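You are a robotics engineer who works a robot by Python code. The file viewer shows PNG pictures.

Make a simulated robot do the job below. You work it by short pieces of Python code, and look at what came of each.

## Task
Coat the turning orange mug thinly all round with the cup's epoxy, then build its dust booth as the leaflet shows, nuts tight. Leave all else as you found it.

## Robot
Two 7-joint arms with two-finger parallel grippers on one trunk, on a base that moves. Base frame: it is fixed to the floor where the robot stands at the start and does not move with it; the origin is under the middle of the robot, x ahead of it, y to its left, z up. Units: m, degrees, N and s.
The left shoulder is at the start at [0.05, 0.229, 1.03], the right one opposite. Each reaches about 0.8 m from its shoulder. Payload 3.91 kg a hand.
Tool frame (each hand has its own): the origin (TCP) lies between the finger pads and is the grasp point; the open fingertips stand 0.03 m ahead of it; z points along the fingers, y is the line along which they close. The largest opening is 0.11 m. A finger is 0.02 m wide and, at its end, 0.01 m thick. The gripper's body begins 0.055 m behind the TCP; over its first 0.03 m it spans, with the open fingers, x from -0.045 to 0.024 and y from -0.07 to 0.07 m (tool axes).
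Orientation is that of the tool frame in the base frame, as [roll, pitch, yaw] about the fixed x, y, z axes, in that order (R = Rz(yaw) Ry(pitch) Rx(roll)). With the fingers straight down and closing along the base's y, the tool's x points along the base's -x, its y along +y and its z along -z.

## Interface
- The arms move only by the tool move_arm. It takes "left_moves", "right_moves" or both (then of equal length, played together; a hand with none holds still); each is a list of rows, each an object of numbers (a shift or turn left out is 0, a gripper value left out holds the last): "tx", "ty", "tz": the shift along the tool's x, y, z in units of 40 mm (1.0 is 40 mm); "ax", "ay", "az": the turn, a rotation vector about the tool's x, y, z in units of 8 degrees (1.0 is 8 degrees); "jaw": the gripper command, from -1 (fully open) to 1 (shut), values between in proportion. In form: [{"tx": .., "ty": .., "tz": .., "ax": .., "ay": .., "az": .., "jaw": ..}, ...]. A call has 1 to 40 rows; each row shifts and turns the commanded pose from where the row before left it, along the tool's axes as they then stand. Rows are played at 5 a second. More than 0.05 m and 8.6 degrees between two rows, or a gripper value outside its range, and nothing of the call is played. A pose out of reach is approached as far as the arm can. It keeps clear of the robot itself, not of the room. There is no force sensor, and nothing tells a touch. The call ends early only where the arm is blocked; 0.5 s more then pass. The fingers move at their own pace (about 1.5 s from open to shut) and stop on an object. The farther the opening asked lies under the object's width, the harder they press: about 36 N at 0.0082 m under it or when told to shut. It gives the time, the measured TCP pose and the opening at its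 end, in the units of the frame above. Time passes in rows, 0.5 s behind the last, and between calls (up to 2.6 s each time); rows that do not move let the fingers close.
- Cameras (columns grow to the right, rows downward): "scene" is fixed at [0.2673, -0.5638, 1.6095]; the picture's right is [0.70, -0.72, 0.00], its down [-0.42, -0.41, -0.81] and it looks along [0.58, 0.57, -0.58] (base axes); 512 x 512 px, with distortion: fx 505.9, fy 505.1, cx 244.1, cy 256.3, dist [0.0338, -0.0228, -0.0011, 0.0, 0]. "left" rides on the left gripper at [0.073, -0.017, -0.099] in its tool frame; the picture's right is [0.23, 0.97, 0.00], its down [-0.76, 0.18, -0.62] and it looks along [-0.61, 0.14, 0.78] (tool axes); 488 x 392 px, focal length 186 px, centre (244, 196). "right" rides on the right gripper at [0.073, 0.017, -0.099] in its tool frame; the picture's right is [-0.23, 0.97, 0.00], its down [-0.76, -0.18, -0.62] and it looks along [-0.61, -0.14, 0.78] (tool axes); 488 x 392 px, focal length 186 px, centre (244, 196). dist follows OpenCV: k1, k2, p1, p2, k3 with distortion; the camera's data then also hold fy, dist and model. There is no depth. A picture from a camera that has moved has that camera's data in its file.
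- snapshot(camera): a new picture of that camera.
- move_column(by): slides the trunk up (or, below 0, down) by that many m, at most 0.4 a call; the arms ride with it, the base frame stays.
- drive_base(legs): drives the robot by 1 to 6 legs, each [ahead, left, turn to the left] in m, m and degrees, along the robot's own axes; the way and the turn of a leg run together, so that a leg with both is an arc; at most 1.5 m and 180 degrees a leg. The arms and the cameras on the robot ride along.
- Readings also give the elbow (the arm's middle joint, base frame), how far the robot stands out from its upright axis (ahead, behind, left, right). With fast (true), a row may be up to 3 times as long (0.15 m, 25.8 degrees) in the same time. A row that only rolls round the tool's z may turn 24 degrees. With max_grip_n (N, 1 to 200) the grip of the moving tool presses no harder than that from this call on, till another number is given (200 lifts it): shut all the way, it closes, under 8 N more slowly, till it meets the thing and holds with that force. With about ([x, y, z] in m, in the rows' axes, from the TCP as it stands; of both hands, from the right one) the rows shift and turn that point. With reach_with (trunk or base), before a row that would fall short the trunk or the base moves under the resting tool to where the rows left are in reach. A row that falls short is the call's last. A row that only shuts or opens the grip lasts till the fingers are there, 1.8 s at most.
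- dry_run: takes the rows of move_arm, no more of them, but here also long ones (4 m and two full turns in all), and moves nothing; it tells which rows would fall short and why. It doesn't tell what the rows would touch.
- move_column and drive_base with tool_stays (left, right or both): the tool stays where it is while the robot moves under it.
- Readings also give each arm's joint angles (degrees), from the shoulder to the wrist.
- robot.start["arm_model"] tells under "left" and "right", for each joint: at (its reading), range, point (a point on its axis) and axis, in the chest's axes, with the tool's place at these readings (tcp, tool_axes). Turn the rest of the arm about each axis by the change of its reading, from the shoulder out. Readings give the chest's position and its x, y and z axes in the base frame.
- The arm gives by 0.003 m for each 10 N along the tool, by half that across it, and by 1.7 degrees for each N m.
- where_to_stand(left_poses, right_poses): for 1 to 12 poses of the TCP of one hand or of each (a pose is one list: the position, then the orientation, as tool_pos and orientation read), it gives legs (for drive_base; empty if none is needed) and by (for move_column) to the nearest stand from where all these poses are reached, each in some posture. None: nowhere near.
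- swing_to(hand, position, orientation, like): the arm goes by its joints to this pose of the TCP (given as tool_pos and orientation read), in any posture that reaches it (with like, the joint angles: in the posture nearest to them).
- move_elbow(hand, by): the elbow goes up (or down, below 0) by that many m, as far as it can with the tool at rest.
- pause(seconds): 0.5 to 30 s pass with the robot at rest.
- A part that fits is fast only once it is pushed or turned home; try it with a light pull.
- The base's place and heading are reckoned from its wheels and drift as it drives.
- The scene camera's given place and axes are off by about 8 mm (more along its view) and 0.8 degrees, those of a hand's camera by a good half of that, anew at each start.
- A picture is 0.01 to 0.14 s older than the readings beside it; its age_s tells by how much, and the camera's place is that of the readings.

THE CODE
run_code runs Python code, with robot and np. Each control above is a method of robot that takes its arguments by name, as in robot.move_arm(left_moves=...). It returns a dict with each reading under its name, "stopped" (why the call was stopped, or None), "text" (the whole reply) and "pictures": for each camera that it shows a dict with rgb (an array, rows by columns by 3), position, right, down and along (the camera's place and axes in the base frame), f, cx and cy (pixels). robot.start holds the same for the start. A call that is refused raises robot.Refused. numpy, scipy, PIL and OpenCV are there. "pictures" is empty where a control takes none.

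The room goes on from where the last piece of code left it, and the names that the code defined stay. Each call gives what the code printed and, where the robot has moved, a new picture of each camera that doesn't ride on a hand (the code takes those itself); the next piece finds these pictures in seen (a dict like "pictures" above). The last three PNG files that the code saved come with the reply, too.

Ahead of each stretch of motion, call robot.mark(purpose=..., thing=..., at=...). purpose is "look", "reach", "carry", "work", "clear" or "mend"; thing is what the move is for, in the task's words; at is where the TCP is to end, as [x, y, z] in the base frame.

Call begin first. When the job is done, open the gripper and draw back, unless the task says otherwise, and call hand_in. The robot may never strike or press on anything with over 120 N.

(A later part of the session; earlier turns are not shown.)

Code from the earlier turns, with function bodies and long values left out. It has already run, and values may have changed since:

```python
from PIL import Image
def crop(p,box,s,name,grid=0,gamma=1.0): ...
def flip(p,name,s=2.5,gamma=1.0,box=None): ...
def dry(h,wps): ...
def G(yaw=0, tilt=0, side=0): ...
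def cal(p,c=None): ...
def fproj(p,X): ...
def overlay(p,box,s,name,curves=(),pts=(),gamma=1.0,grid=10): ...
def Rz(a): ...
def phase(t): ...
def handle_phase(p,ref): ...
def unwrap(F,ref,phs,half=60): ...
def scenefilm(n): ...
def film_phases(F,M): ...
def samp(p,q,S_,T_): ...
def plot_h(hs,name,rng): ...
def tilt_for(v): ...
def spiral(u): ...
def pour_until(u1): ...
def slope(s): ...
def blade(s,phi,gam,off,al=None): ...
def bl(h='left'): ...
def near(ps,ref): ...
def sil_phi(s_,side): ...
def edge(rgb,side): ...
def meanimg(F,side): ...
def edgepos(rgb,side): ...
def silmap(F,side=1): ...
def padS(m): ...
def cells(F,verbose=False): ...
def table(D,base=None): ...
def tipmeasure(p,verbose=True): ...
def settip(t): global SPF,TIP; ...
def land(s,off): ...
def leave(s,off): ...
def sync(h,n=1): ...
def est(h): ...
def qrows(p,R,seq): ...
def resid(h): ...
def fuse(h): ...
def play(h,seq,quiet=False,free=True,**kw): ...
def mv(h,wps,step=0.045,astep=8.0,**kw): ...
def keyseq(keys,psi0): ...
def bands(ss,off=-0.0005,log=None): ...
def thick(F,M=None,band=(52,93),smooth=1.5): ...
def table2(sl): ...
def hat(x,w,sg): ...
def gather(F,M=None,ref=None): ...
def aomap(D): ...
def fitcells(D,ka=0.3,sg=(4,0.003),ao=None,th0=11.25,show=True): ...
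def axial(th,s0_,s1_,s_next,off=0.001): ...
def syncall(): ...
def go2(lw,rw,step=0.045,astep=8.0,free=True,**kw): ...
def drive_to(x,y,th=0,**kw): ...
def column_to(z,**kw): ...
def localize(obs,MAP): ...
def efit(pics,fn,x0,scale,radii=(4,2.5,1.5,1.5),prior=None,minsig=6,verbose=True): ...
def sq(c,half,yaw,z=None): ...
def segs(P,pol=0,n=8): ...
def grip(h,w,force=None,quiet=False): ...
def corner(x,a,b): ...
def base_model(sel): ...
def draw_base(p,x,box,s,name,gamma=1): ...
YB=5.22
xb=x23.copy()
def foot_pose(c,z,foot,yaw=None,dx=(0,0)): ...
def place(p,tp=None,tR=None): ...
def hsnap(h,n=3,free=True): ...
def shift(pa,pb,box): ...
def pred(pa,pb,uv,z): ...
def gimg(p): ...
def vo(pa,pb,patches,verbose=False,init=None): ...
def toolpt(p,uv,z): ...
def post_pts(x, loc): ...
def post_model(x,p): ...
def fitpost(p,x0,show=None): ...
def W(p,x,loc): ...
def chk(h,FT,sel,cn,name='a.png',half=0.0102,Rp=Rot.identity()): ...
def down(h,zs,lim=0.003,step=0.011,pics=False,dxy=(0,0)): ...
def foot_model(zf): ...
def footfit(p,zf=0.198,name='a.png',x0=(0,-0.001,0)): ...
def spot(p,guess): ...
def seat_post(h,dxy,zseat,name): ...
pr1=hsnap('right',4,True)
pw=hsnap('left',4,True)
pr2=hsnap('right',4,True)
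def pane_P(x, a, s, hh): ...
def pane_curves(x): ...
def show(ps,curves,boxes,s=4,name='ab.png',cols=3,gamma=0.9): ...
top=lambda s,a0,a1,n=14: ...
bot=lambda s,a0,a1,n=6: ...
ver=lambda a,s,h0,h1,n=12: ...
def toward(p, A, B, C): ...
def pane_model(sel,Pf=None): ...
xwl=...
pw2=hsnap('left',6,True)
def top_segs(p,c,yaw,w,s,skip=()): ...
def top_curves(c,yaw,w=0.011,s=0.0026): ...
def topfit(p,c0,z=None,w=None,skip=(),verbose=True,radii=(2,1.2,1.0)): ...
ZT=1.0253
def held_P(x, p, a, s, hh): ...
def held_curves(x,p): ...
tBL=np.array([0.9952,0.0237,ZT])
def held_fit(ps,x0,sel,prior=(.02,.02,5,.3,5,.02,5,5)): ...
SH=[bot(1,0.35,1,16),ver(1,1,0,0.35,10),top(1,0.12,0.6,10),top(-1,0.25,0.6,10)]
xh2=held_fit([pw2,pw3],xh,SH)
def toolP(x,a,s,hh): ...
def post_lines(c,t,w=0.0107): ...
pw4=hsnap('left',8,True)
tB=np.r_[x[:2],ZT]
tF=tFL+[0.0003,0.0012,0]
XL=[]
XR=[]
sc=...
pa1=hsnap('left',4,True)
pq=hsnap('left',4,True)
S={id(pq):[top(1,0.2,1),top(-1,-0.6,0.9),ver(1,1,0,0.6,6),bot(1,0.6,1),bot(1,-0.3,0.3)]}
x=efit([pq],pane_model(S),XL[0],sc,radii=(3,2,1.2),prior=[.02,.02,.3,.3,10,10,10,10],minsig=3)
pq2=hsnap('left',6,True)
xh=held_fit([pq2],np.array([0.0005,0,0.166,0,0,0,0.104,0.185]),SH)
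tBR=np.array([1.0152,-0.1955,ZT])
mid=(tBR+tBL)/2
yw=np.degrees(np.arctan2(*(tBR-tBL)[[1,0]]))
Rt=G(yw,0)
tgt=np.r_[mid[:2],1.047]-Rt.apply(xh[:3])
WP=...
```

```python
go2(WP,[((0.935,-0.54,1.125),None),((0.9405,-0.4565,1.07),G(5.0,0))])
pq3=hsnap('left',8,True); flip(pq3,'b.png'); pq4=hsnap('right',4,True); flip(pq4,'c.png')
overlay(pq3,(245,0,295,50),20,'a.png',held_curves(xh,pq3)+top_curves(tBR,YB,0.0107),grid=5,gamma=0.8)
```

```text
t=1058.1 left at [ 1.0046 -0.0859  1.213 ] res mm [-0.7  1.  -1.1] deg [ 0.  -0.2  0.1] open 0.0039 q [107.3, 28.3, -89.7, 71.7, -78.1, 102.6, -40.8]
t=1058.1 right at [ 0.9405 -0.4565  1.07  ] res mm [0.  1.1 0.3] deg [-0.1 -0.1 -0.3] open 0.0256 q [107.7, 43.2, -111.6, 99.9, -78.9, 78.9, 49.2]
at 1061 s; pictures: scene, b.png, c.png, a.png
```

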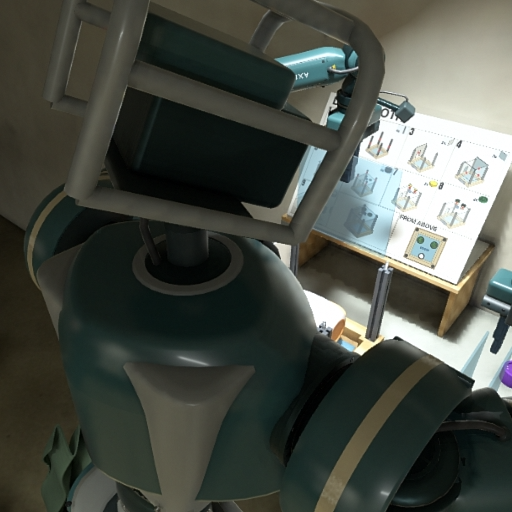

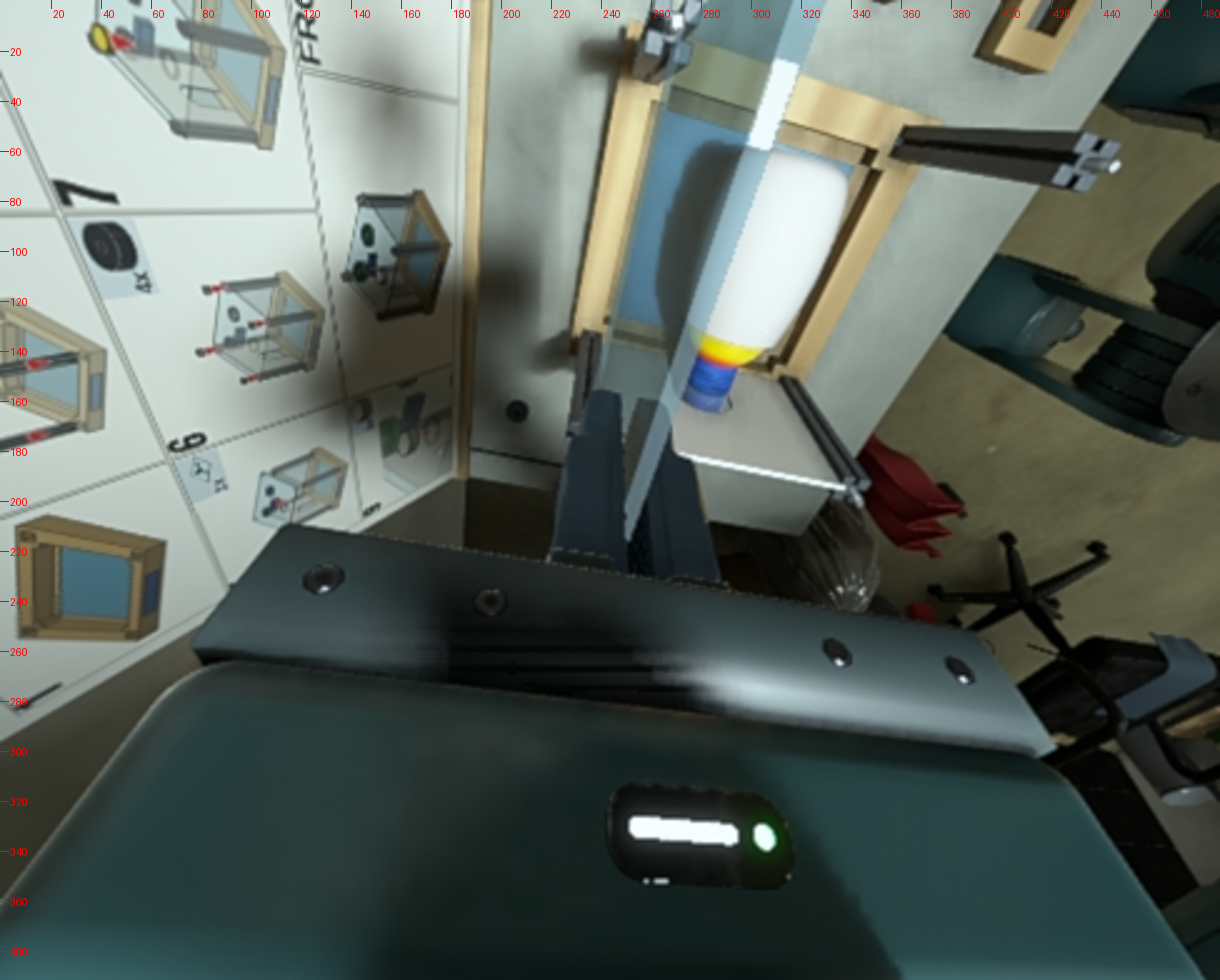

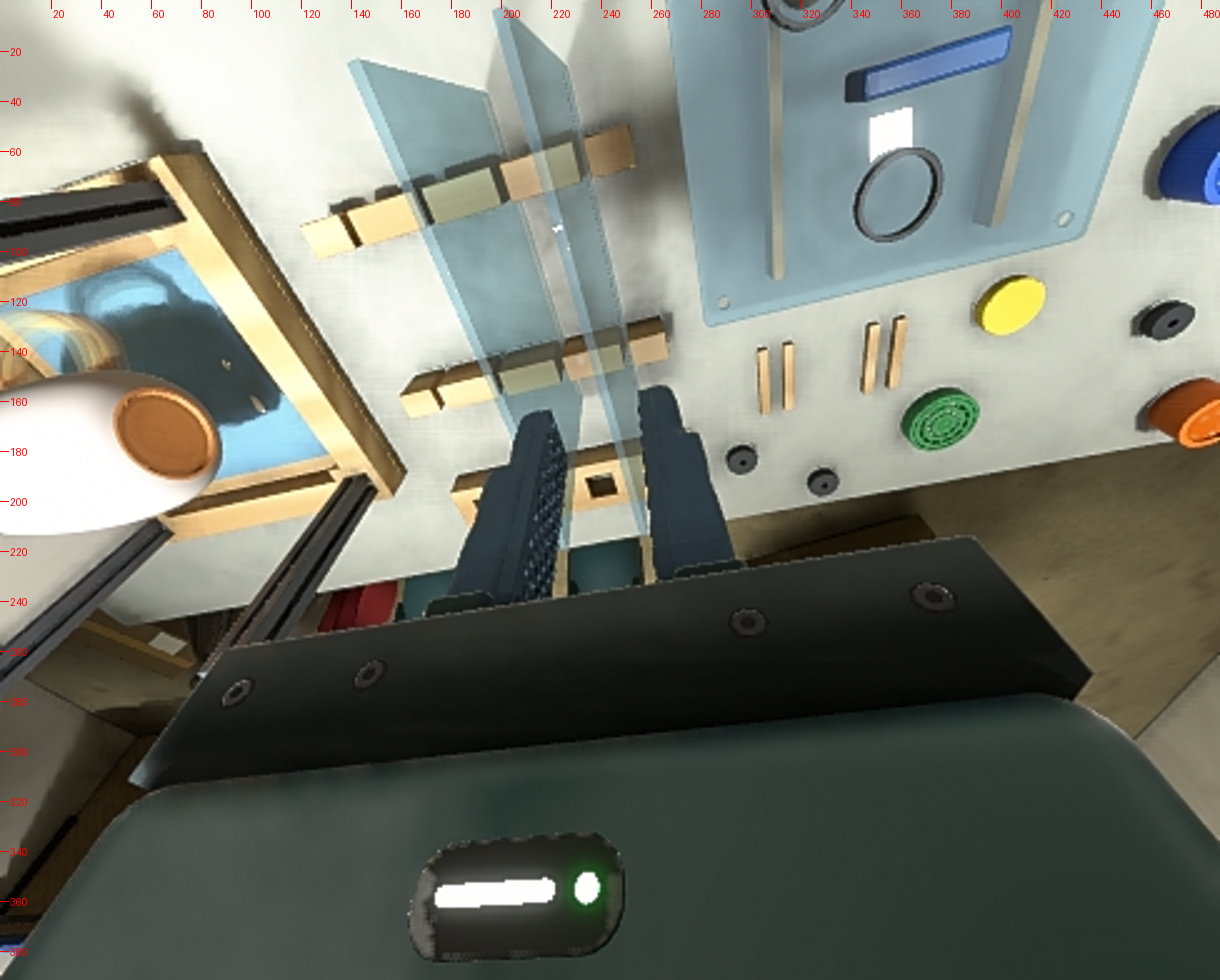

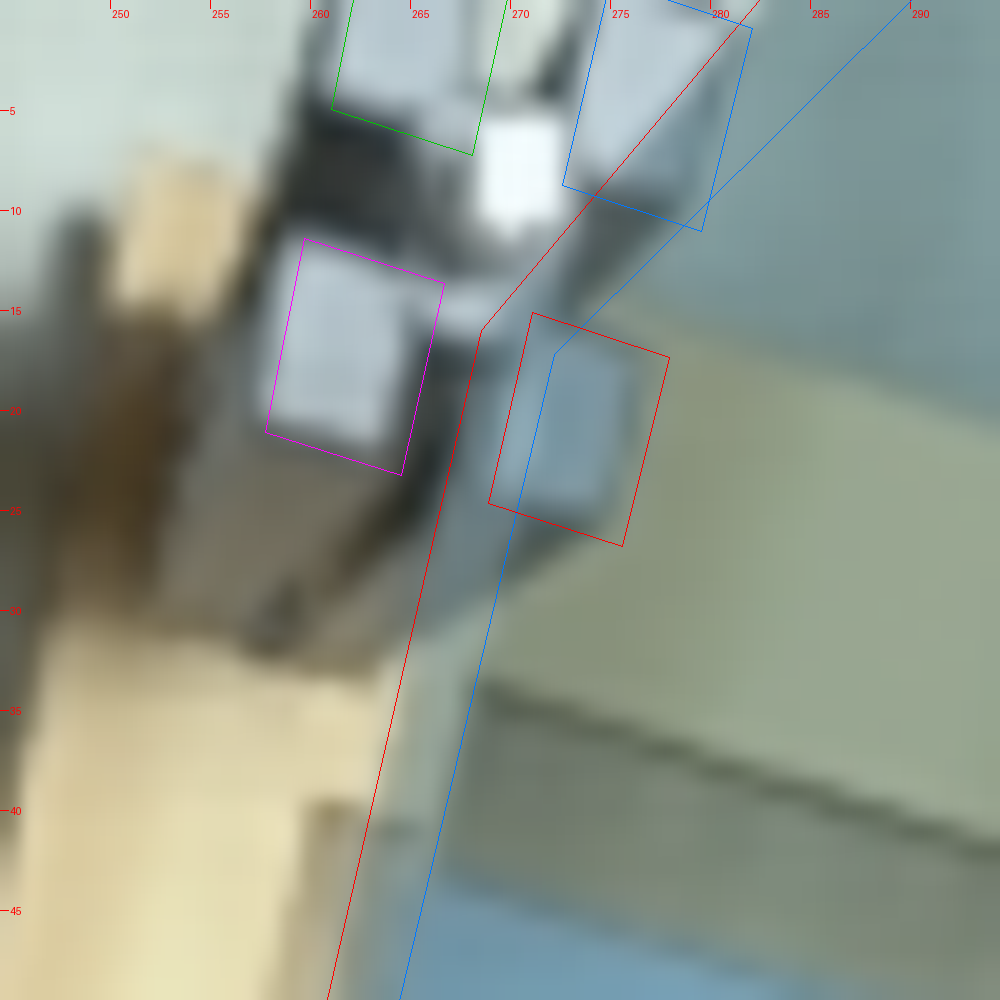

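```python
def near_model(c):
    def fn(x,p):
        # x: top centre xy ; silhouette edge on the camera's side, upper part
        q=cal(p); t=np.array([x[0],x[1],ZT]); R=p['tR']; sgn=-1 if p['hand']=='left' else 1
        ex=R.apply([1,0,0]); ey=R.apply([0,sgn,0]); A=lambda s,a: c+(t-c)*s+0.0107*(a*ex+ey)
        return [(A(0.45,-1),A(0.98,-1),0,14),(A(1,1),A(1,1)-0.005*ey,toward(p,A(1,1),A(1,1)-0.005*ey,A(1,-1)),4)]
    return fn
def panecheck(h,xh,tfar,tnear,cnear,p=None):
    p=p or hsnap(h,8,True)
    x=topfit(p,tfar,w=0.0107); tf=np.r_[x[:2],ZT]
    xn=efit([p],near_model(cnear),tnear[:2],[1e-3,1e-3],radii=(2,1.2),prior=[0.1,0.1]); tn=np.r_[xn,ZT]
    a,b=held_P(xh,p,1,0,0),held_P(xh,p,-1,0,0); u=(a-b)/np.linalg.norm(a-b); n=np.cross([0,0,1],u)
    print('far',tf,'near',tn,'pane',a,b,'span',np.linalg.norm(tf-tn))
    print('far: along %.1f across %.1f | near: along %.1f across %.1f (mm, post minus pane end, 6 mm nominal removed)'%(((tf-a)@u-0.006)*1e3,(tf-a)@n*1e3,((tn-b)@u+0.006)*1e3,(tn-b)@n*1e3),'u',u,'n',n)
    q=cal(p); uf=fproj(q,tf)[0].astype(int); un=fproj(q,tn)[0].astype(int)
    overlay(p,(uf[0]-18,0,uf[0]+18,40),20,'t.png',held_curves(xh,p)+top_curves(tf,YB,0.0107),grid=5,gamma=0.8); i1=np.array(Image.open('t.png'))
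    overlay(p,(un[0]-16,un[1]-28,un[0]+16,un[1]+12),20,'t.png',[np.array(s[:2]) for s in near_model(cnear)(xn,p)]+top_curves(tn,YB,0.0107),grid=5,gamma=0.7); i2=np.array(Image.open('t.png'))
    Image.fromarray(np.hstack([i1,i2])).save('a.png'); return p,tf,tn
print('reference, white wall:'); panecheck('left',xh2,tB,tF,corner(xb,-1,1)+[0.0007,0.002,0],pw4)
p,tf,tn=panecheck('left',xh,tBR,tBL,corner(xb,1,1),pq3)
```

```text
reference, white wall:
efit [0.9956 0.0247 5.2396 0.0107 0.0026] n 8 med|r| 0.00
efit [0.7737 0.0038] n 17 med|r| 0.10
far [0.9956 0.0247 1.0253] near [0.7737 0.0038 1.0253] pane [0.9897 0.0244 1.0297] [0.7826 0.0054 1.0295] span 0.22293014737826958
far: along -0.1 across -0.3 | near: along -3.1 across -0.8 (mm, post minus pane end, 6 mm nominal removed) u [0.9958 0.0913 0.0009] n [-0.0913  0.9958  0.    ]
efit [ 1.0165 -0.1956  5.1091  0.0101  0.0031] n 41 med|r| 0.28
efit [0.9969 0.0225] n 20 med|r| 0.09
far [ 1.0165 -0.1956  1.0253] near [0.9969 0.0225 1.0253] pane [ 1.0141 -0.1893  1.0468] [0.9962 0.0179 1.0468] span 0.21900674538949305
far: along 0.4 across 1.8 | near: along 1.4 across 1.1 (mm, post minus pane end, 6 mm nominal removed) u [ 0.0857 -0.9963  0.    ] n [ 0.9963  0.0857 -0.    ]
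at 1061 s; pictures: t.png, a.png
```

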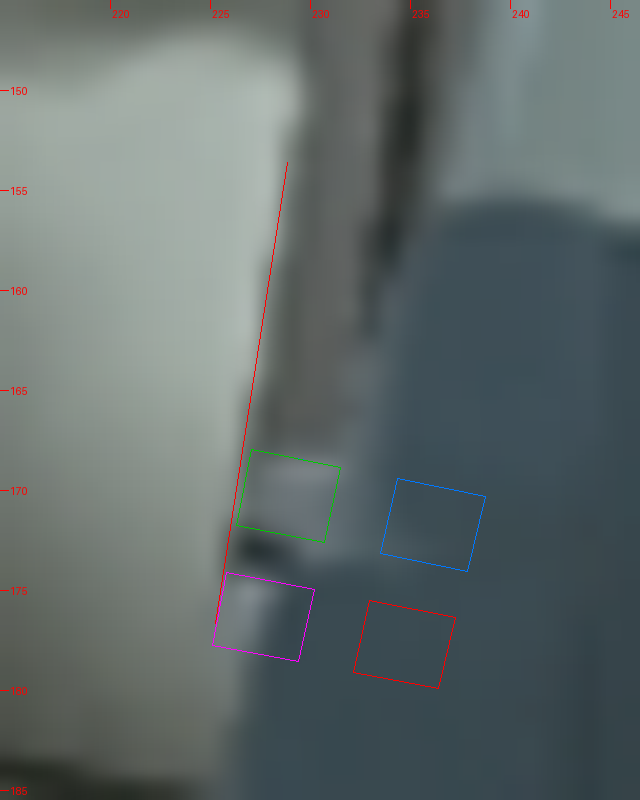

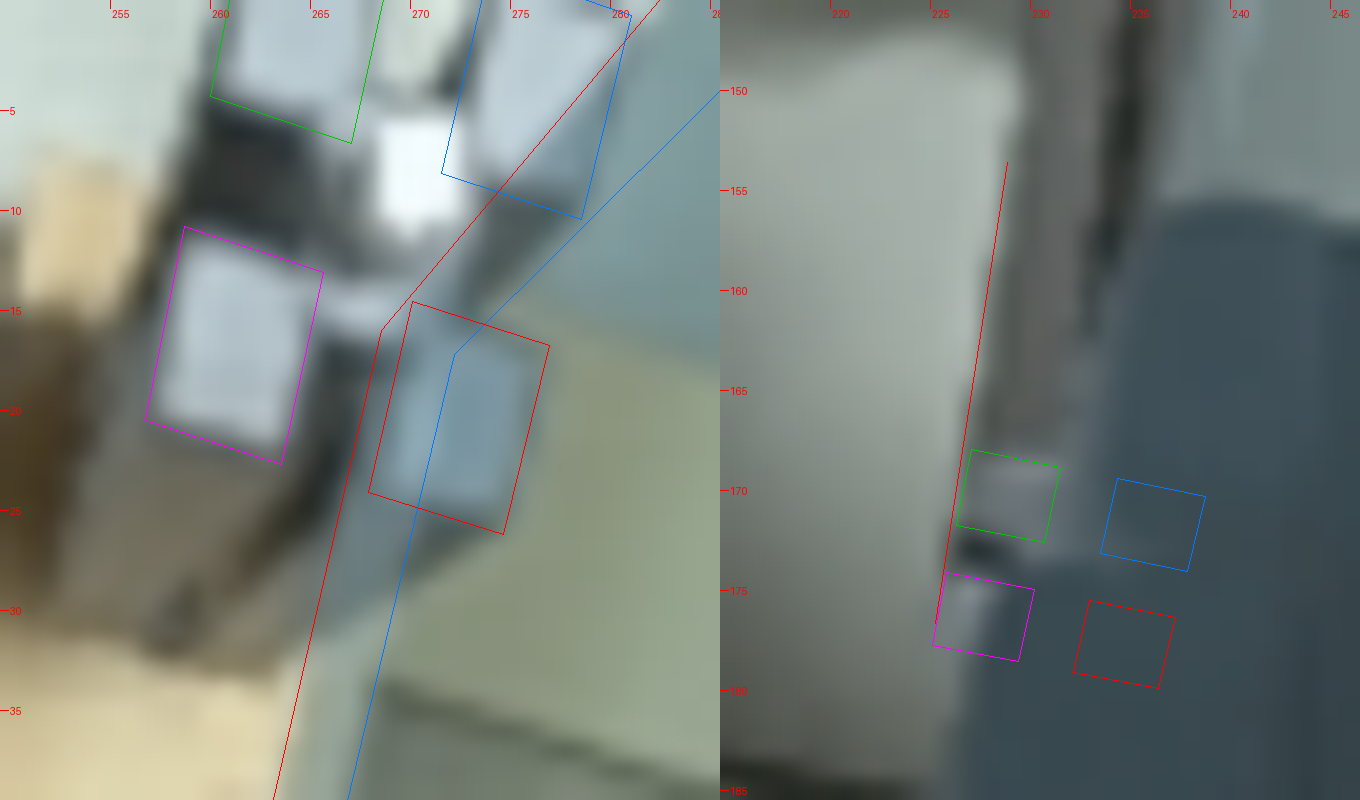

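```python
pL,RL=est('left'); u=np.array([0.0857,-0.9963,0]); n=np.array([0.9963,0.0857,0])
q=pL+0.0017*n+0.0005*u
r=mv('left',[(np.r_[q[:2],1.205],None),(np.r_[q[:2],1.195],None)],step=0.008)
p,tf,tn=panecheck('left',xh,tf,tn,corner(xb,1,1))
```

```text
t=1064.5 left at [ 1.0062 -0.086   1.195 ] res mm [ 1.9 -0.7  0.9] deg [ 0.1 -0.1  0.2] open 0.0039 q [105.7, 28.5, -90.3, 72.3, -79.0, 100.8, -40.6]
efit [ 1.0156 -0.1949  5.3999  0.0099  0.0031] n 40 med|r| 0.25
efit [0.9952 0.0223] n 16 med|r| 0.10
far [ 1.0156 -0.1949  1.0253] near [0.9952 0.0223 1.0253] pane [ 1.0163 -0.1898  1.0292] [0.9984 0.0175 1.0292] span 0.21816577045663177
far: along -0.9 across -1.2 | near: along 0.9 across -2.7 (mm, post minus pane end, 6 mm nominal removed) u [ 0.0863 -0.9963 -0.0003] n [ 0.9963  0.0863 -0.    ]
at 1066 s; pictures: scene, t.png, a.png
```

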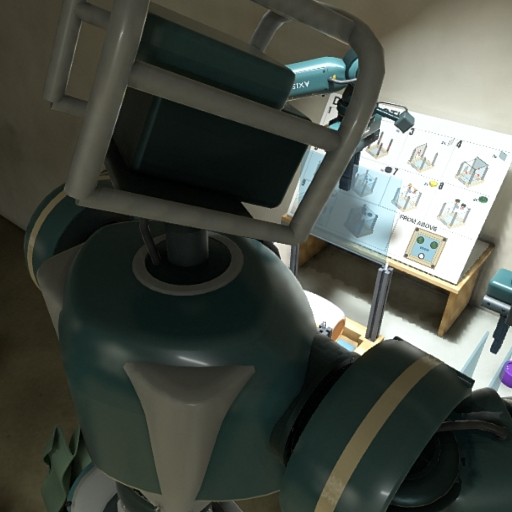

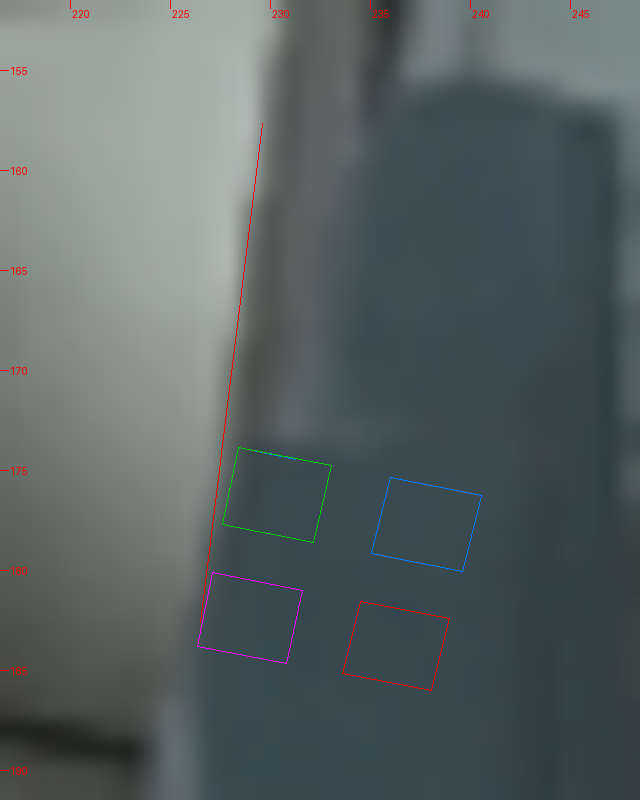

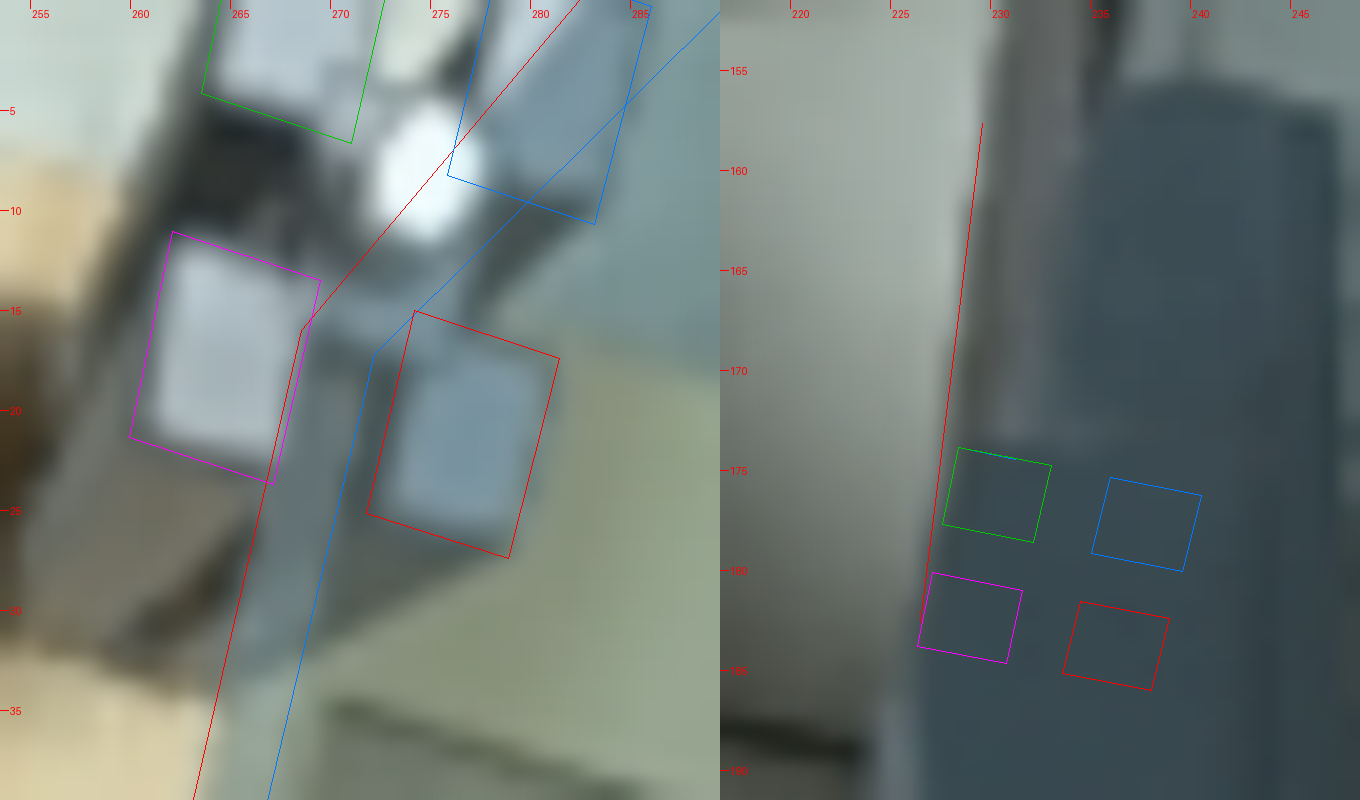

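```python
pL,RL=est('left')
q=pL-0.0019*n-0.0006*u; Rq=Rz(0.15)*RL
r=mv('left',[(np.r_[q[:2],1.1935],Rq),(np.r_[q[:2],1.1935],Rq)],step=0.008)
p,tf,tn=panecheck('left',xh,tf,tn,corner(xb,1,1))
```

```text
t=1069.3 left at [ 1.0047 -0.0857  1.1935] res mm [-1.2  0.1 -0.1] deg [ 0.1 -0.1 -0.1] open 0.0039 q [105.6, 29.0, -90.2, 73.5, -79.0, 100.7, -40.1]
efit [ 1.0165 -0.1945  5.403   0.0101  0.0031] n 38 med|r| 0.24
efit [0.9962 0.0234] n 19 med|r| 0.10
far [ 1.0164 -0.1945  1.0253] near [0.9962 0.0234 1.0253] pane [ 1.0145 -0.1892  1.0274] [0.9961 0.018  1.0276] span 0.21883723433200514
far: along -0.6 across 1.5 | near: along 0.6 across 0.6 (mm, post minus pane end, 6 mm nominal removed) u [ 0.0886 -0.9961 -0.0006] n [ 0.9961  0.0886 -0.    ]
at 1071 s; pictures: scene, t.png, a.png
```

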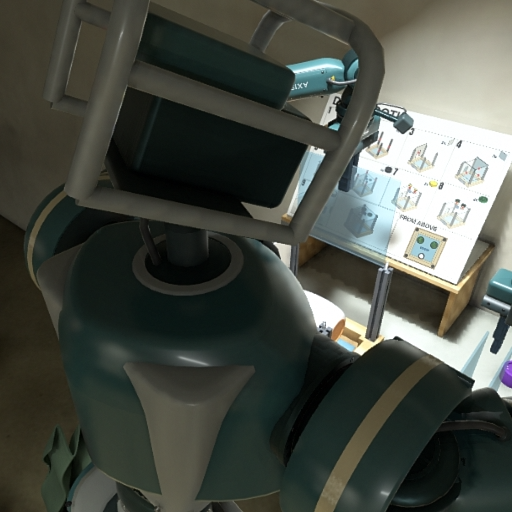

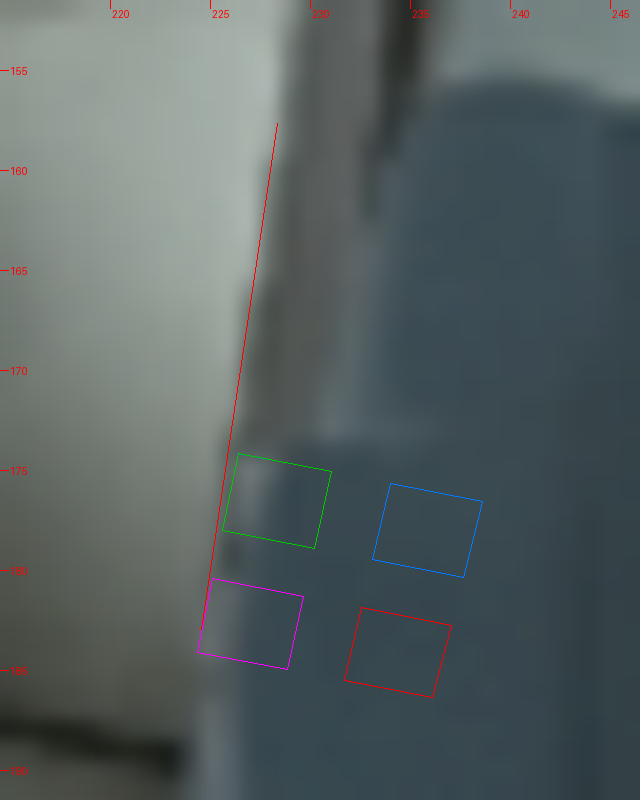

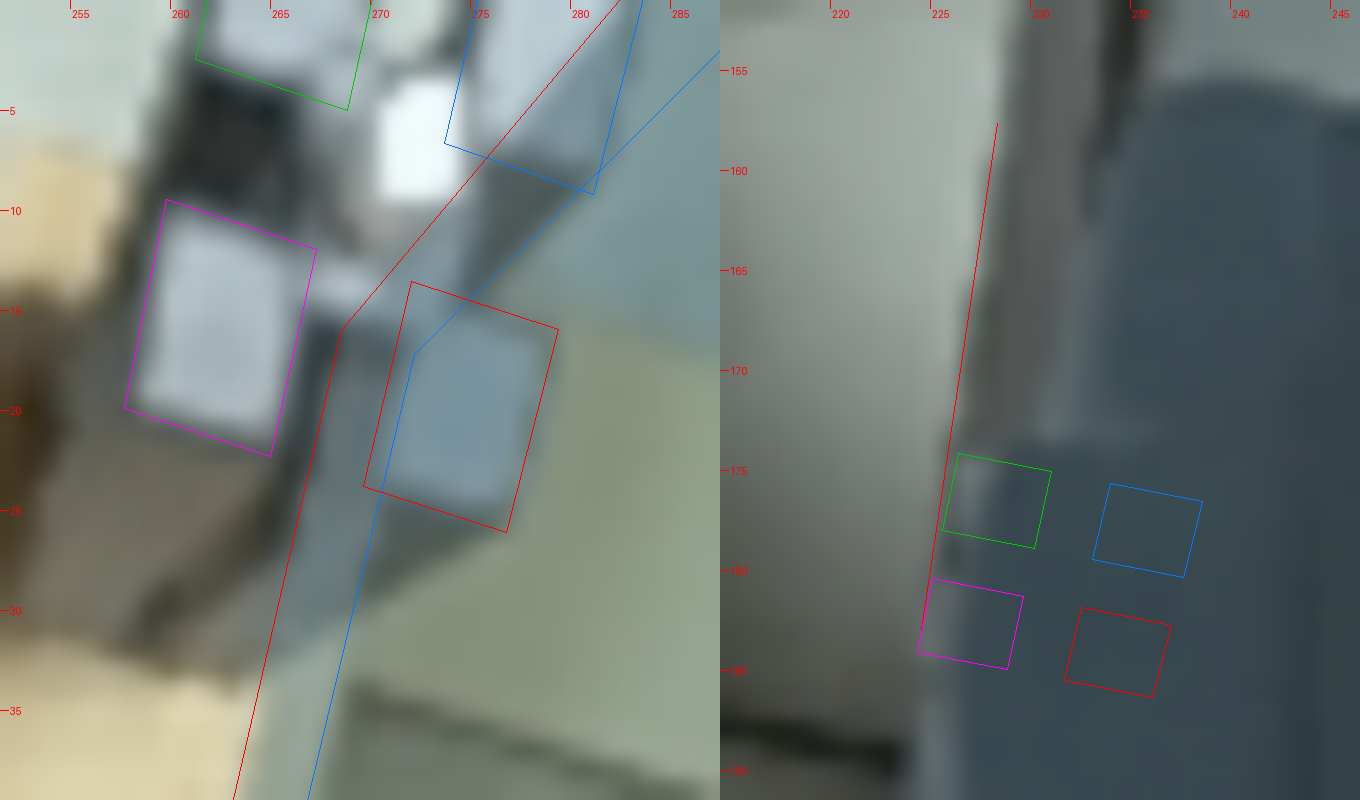

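```python
pL,RL=est('left'); q=pL+0.0009*n
r=mv('left',[(np.r_[q[:2],1.193],None),(np.r_[q[:2],1.193],None),(np.r_[q[:2],1.1855],None)],step=0.004,free=False)
p=hsnap('left',4,False); crop(p,(250,0,300,45),16,'a.png',5,0.8)
print(shift(pq3,p,(262,45,275,70)))
```

```text
t=1074.7 left at [ 1.0053 -0.0856  1.1855] res mm [-1.1 -0.4 -0.6] deg [ 0.1 -0.1  0. ] open 0.0039 q [104.8, 29.3, -90.5, 74.0, -79.5, 99.8, -39.9]
(array([ 1.94, -1.49], dtype=float32), 0.75)
at 1076 s; pictures: scene, a.png
```

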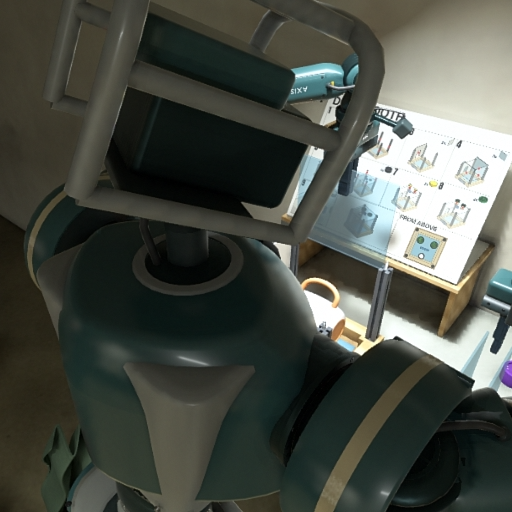

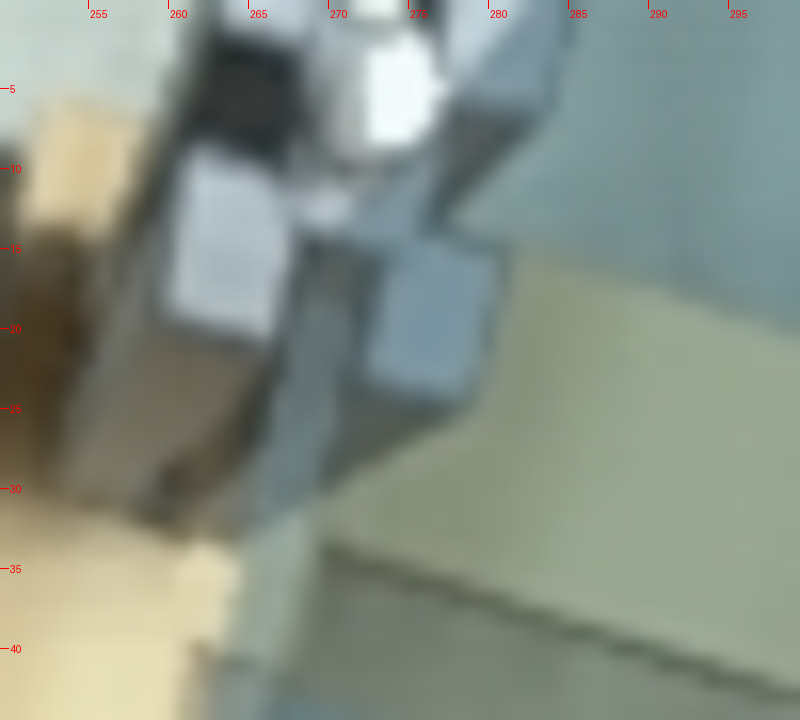

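```python
ok,s=down('left',[1.16,1.125,1.09,1.055,1.018],lim=0.004,step=0.018)
if ok:
    robot.mark(purpose='work',thing='press the back pane home',at=[1.0053,-0.0856,1.005])
    ok,s=down('left',[0.998],lim=0.02,step=0.009,pics=True); pq5=s[-1][1]; flip(pq5,'a.png'); print(pq5['tp'])
S={id(pq4):[top(1,-0.6,1),top(-1,-0.6,1),ver(1,-1,0,0.9,8),bot(-1,0.6,1),bot(-1,-0.3,0.3)]}
x3=efit([pq4],pane_model(S),XR[2],sc,radii=(3,2,1.2),prior=[.02,.02,.3,.3,10,10,10,10],minsig=3)
x2=efit([pq4],pane_model(S),XR[1],sc,radii=(3,2,1.2),prior=[.02,.02,.3,.3,10,10,10,10],minsig=3)
overlay(pq4,(130,0,280,215),5,'b.png',pane_curves(x3)+pane_curves(x2))
```

```text
t=1079.2 left at [ 1.0053 -0.0856  1.16  ] res mm [-0.3  1.  -1.5] deg [-0.1 -0.1  0.1] open 0.0039 q [102.3, 30.3, -91.3, 76.1, -81.0, 97.2, -39.1]
t=1080.0 left at [ 1.0053 -0.0856  1.125 ] res mm [-0.7 -0.7 -0. ] deg [-0.1 -0.1 -0.2] open 0.0039 q [99.1, 31.0, -92.4, 78.1, -83.0, 93.7, -38.4]
t=1081.0 left at [ 1.0054 -0.0856  1.09  ] res mm [ 0.  -1.1  0.7] deg [-0.1 -0.2 -0.2] open 0.0039 q [96.0, 31.3, -93.5, 79.1, -85.1, 90.5, -37.8]
t=1081.9 left at [ 1.0054 -0.0857  1.055 ] res mm [-1.6  0.4  0.9] deg [-0.1 -0.1 -0.2] open 0.0039 q [92.6, 31.6, -94.7, 79.3, -87.3, 87.0, -37.8]
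t=1082.9 left at [ 1.0054 -0.0857  1.018 ] res mm [-0.4  0.1  0.1] deg [-0.1 -0.1 -0.2] open 0.0039 q [89.2, 31.1, -96.6, 78.6, -89.4, 82.8, -38.0]
t=1084.0 left at [ 1.0054 -0.0857  0.998 ] res mm [-1.6 -0.5  6. ] deg [ 0.1 -0.3 -0.2] open 0.0039 q [87.8, 30.9, -97.0, 78.2, -90.6, 81.4, -37.9]
[ 1.0038 -0.0862  1.004 ]
efit [ 0.9411 -0.4576  5.3816 -1.3348  0.1044  0.185   0.004   0.8   ] n 48 med|r| 0.10
efit [ 0.9366 -0.4082  5.1763 -0.0243  0.104   0.1843  0.004   0.8   ] n 48 med|r| 0.14
at 1085 s; pictures: scene, a.png, b.png
```

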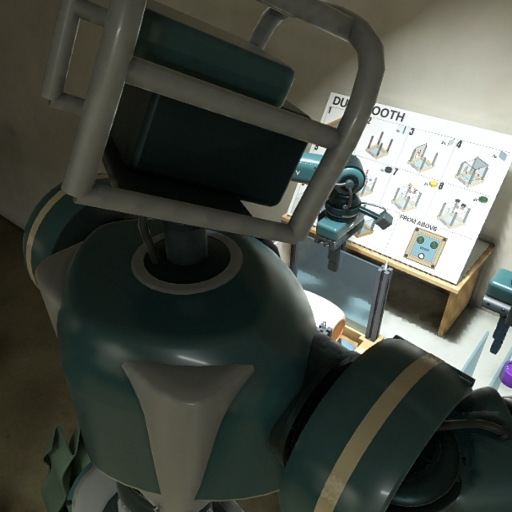

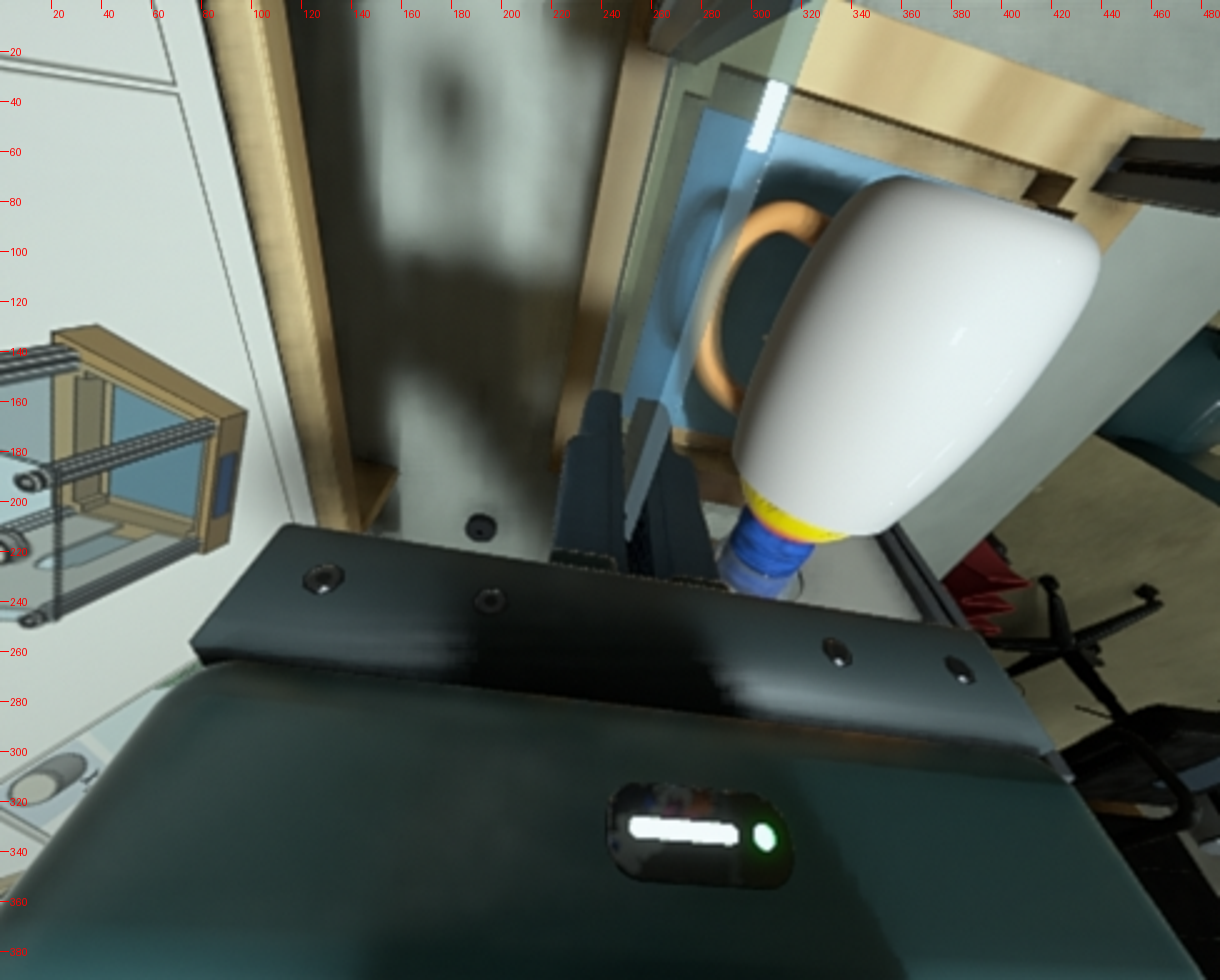

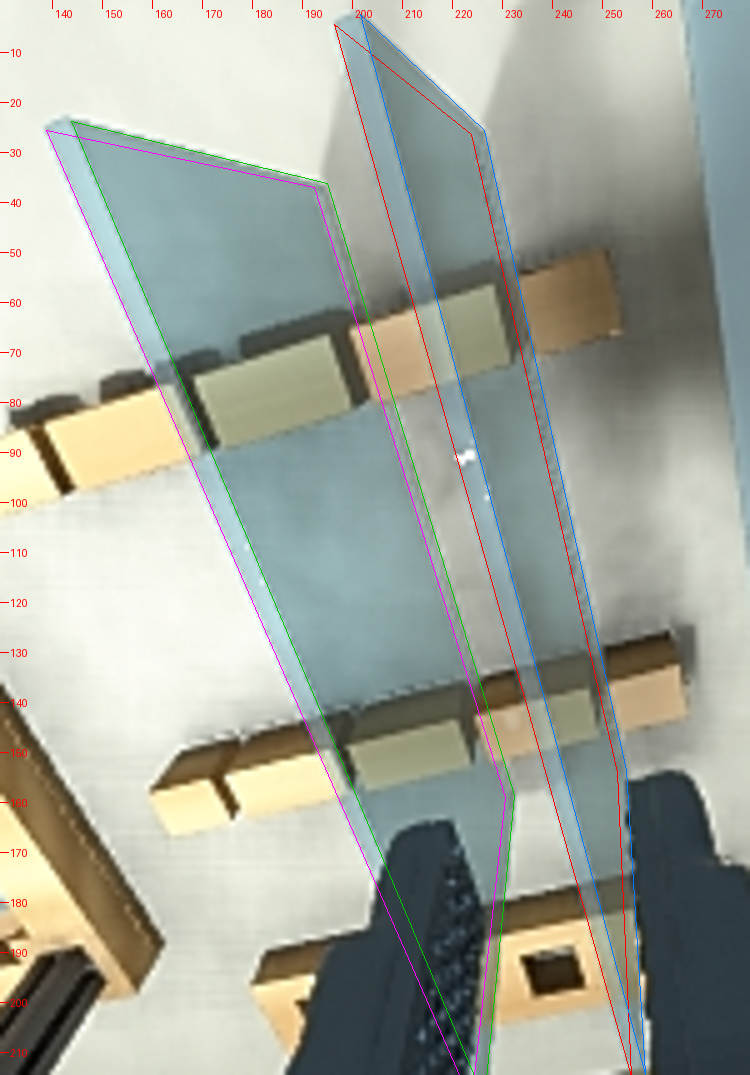

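```python
robot.mark(purpose='clear',thing='back pane',at=[1.0054,-0.0857,1.10])
p0,R0=est('left'); r=mv('left',[((p0[0],p0[1],1.003),None)],free=False,quiet=True)
grip('left',0.03)
robot.mark(purpose='reach',thing='second clear pane',at=[0.9412,-0.457,0.965])
go2([((p0[0],p0[1],1.10),None),((1.0,-0.03,1.135),None),((0.99,0.16,1.14),None)],[((0.9412,-0.4562,1.02),G(5.2,0)),((0.9412,-0.457,0.965),None)])
pD=hsnap('left',4,True); flip(pD,'b.png')
grip('right',None)
robot.mark(purpose='carry',thing='clear pane to the right side of the booth',at=[0.907,-0.205,1.20])
r=mv('right',[((0.9412,-0.4574,1.01),None,None,0.015),((0.9412,-0.4574,1.15),None)])
pq2=hsnap('right',6,True)
SHR=[bot(-1,0.35,1,16),ver(1,-1,0,0.35,10),top(-1,0.12,0.6,10),top(1,0.25,0.6,10)]
xh=held_fit([pq2],np.array([0.0005,0,0.165,0,0,0,0.104,0.185]),SHR)
overlay(pq2,(150,0,260,200),5,'a.png',held_curves(xh,pq2))
```

```text
t=1086.1 left grip open 0.0299 res mm [-1.9  0.7  1.2] deg [-0.  -0.  -0.1]
t=1088.7 left at [0.99 0.16 1.14] res mm [-2.1 -0.3  0.6] deg [-0.1 -0.  -0.1] open 0.0299 q [101.6, 55.8, -93.0, 71.4, -85.8, 98.1, -69.8]
t=1088.7 right at [ 0.9412 -0.457   0.965 ] res mm [-2.4 -0.8  1.4] deg [-0.1 -0.  -0. ] open 0.0256 q [96.9, 41.1, -116.6, 97.5, -87.6, 67.6, 50.2]
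t=1090.9 right grip open 0.0038 res mm [-1.9 -0.8  1.1] deg [0.  0.  0.1]
t=1093.0 right at [ 0.9412 -0.4574  1.15  ] res mm [0.  0.6 0.1] deg [0.  0.  0.1] open 0.0038 q [115.2, 42.9, -107.8, 97.2, -72.0, 87.8, 46.6]
efit [ 0.0019  0.0005  0.165  -0.024  -0.0002  0.2591  0.104   0.185 ] n 50 med|r| 0.04
at 1094 s; pictures: scene, b.png, a.png
```

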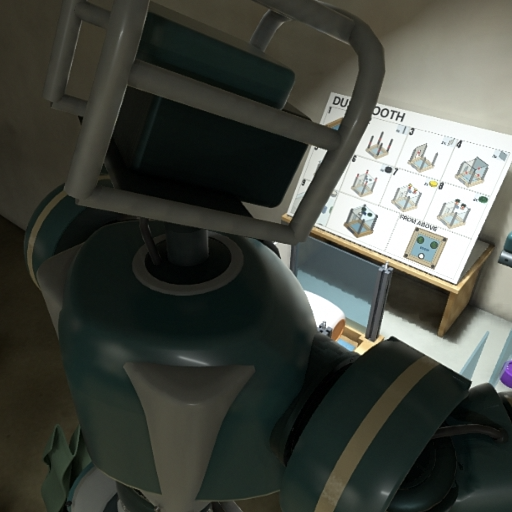

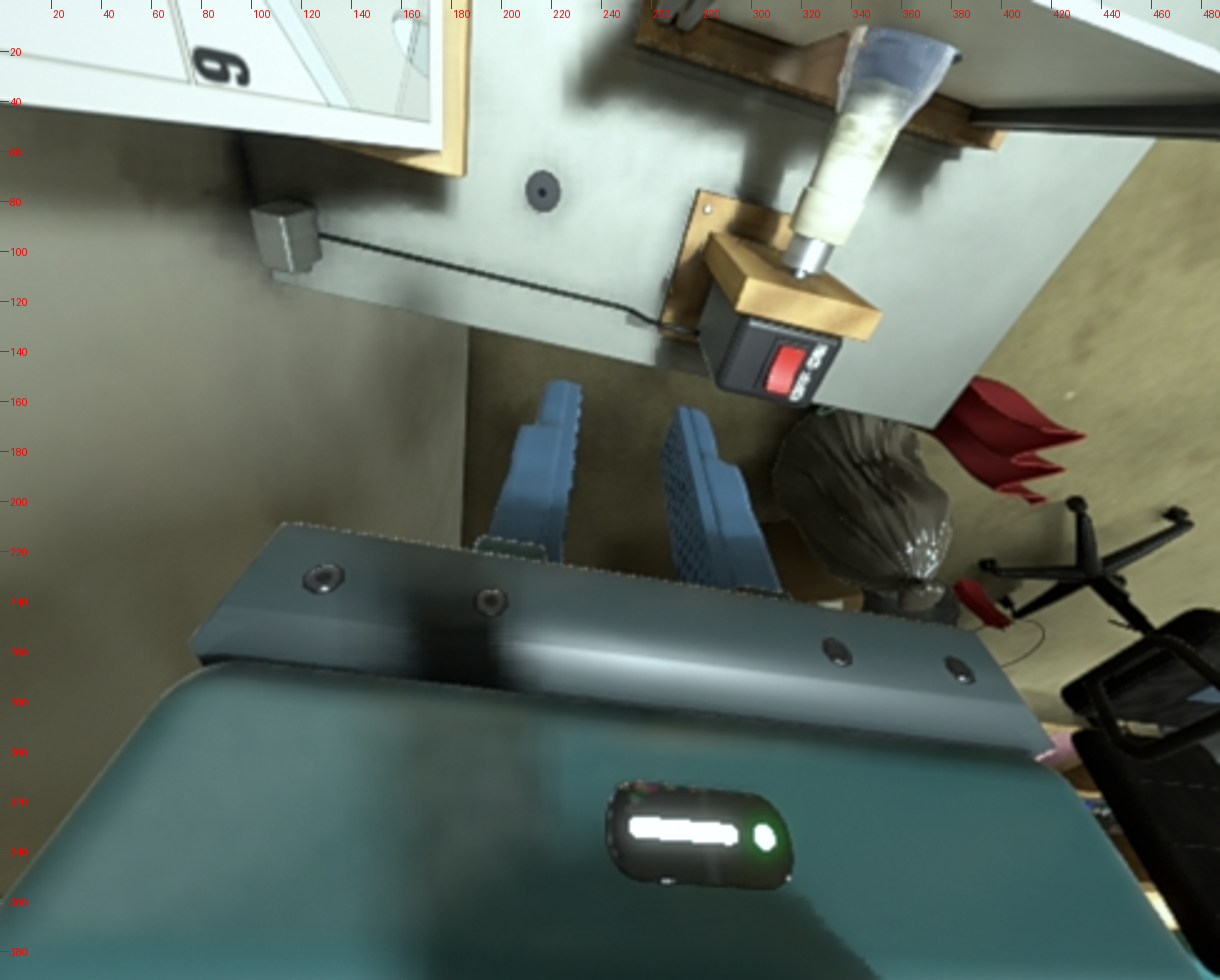

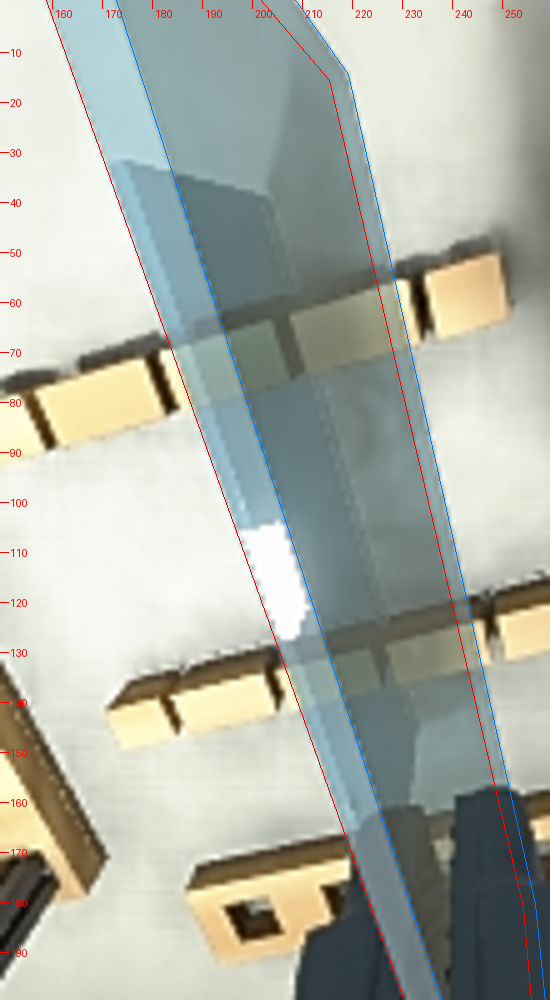

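```python
tBR=np.array([1.0165,-0.1958,ZT]); tFR=np.array([0.7977,-0.2158,ZT]); mid=(tBR+tFR)/2; yw=np.degrees(np.arctan2(*(tBR-tFR)[[1,0]]))+xh[5]; Rt=G(yw,0); tgt=np.r_[mid[:2],1.046]-Rt.apply(xh[:3]); print(tgt,yw)
r=mv('right',[((0.9412,-0.455,1.19),None),((0.937,-0.42,1.23),None),((0.908,-0.225,1.23),Rt),(tgt+[0,0,0.008],Rt,None,0.012),(tgt,Rt,None,0.004),(tgt,Rt)])
p,tf,tn=panecheck('right',xh,tBR,tFR,corner(xb,-1,-1)+[0.0005,-0.001,0])
```

```text
[ 0.9052 -0.2055  1.211 ] 5.4818712672462135
t=1099.8 right at [ 0.9052 -0.2055  1.211 ] res mm [-0.1 -0.1 -1.3] deg [-0.1 -0.1 -0.3] open 0.0038 q [118.8, 3.6, -100.2, 76.9, -60.3, 89.3, 65.9]
efit [ 1.0166 -0.196   4.967   0.0107  0.0028] n 23 med|r| 0.19
efit [ 0.7972 -0.2157] n 20 med|r| 0.06
far [ 1.0166 -0.196   1.0253] near [ 0.7972 -0.2157  1.0253] pane [ 1.0107 -0.1965  1.0458] [ 0.8036 -0.2152  1.0457] span 0.22027448347798828
far: along -0.1 across -0.0 | near: along -0.4 across 0.1 (mm, post minus pane end, 6 mm nominal removed) u [0.9959 0.0901 0.0003] n [-0.0901  0.9959  0.    ]
at 1101 s; pictures: scene, t.png, a.png
```

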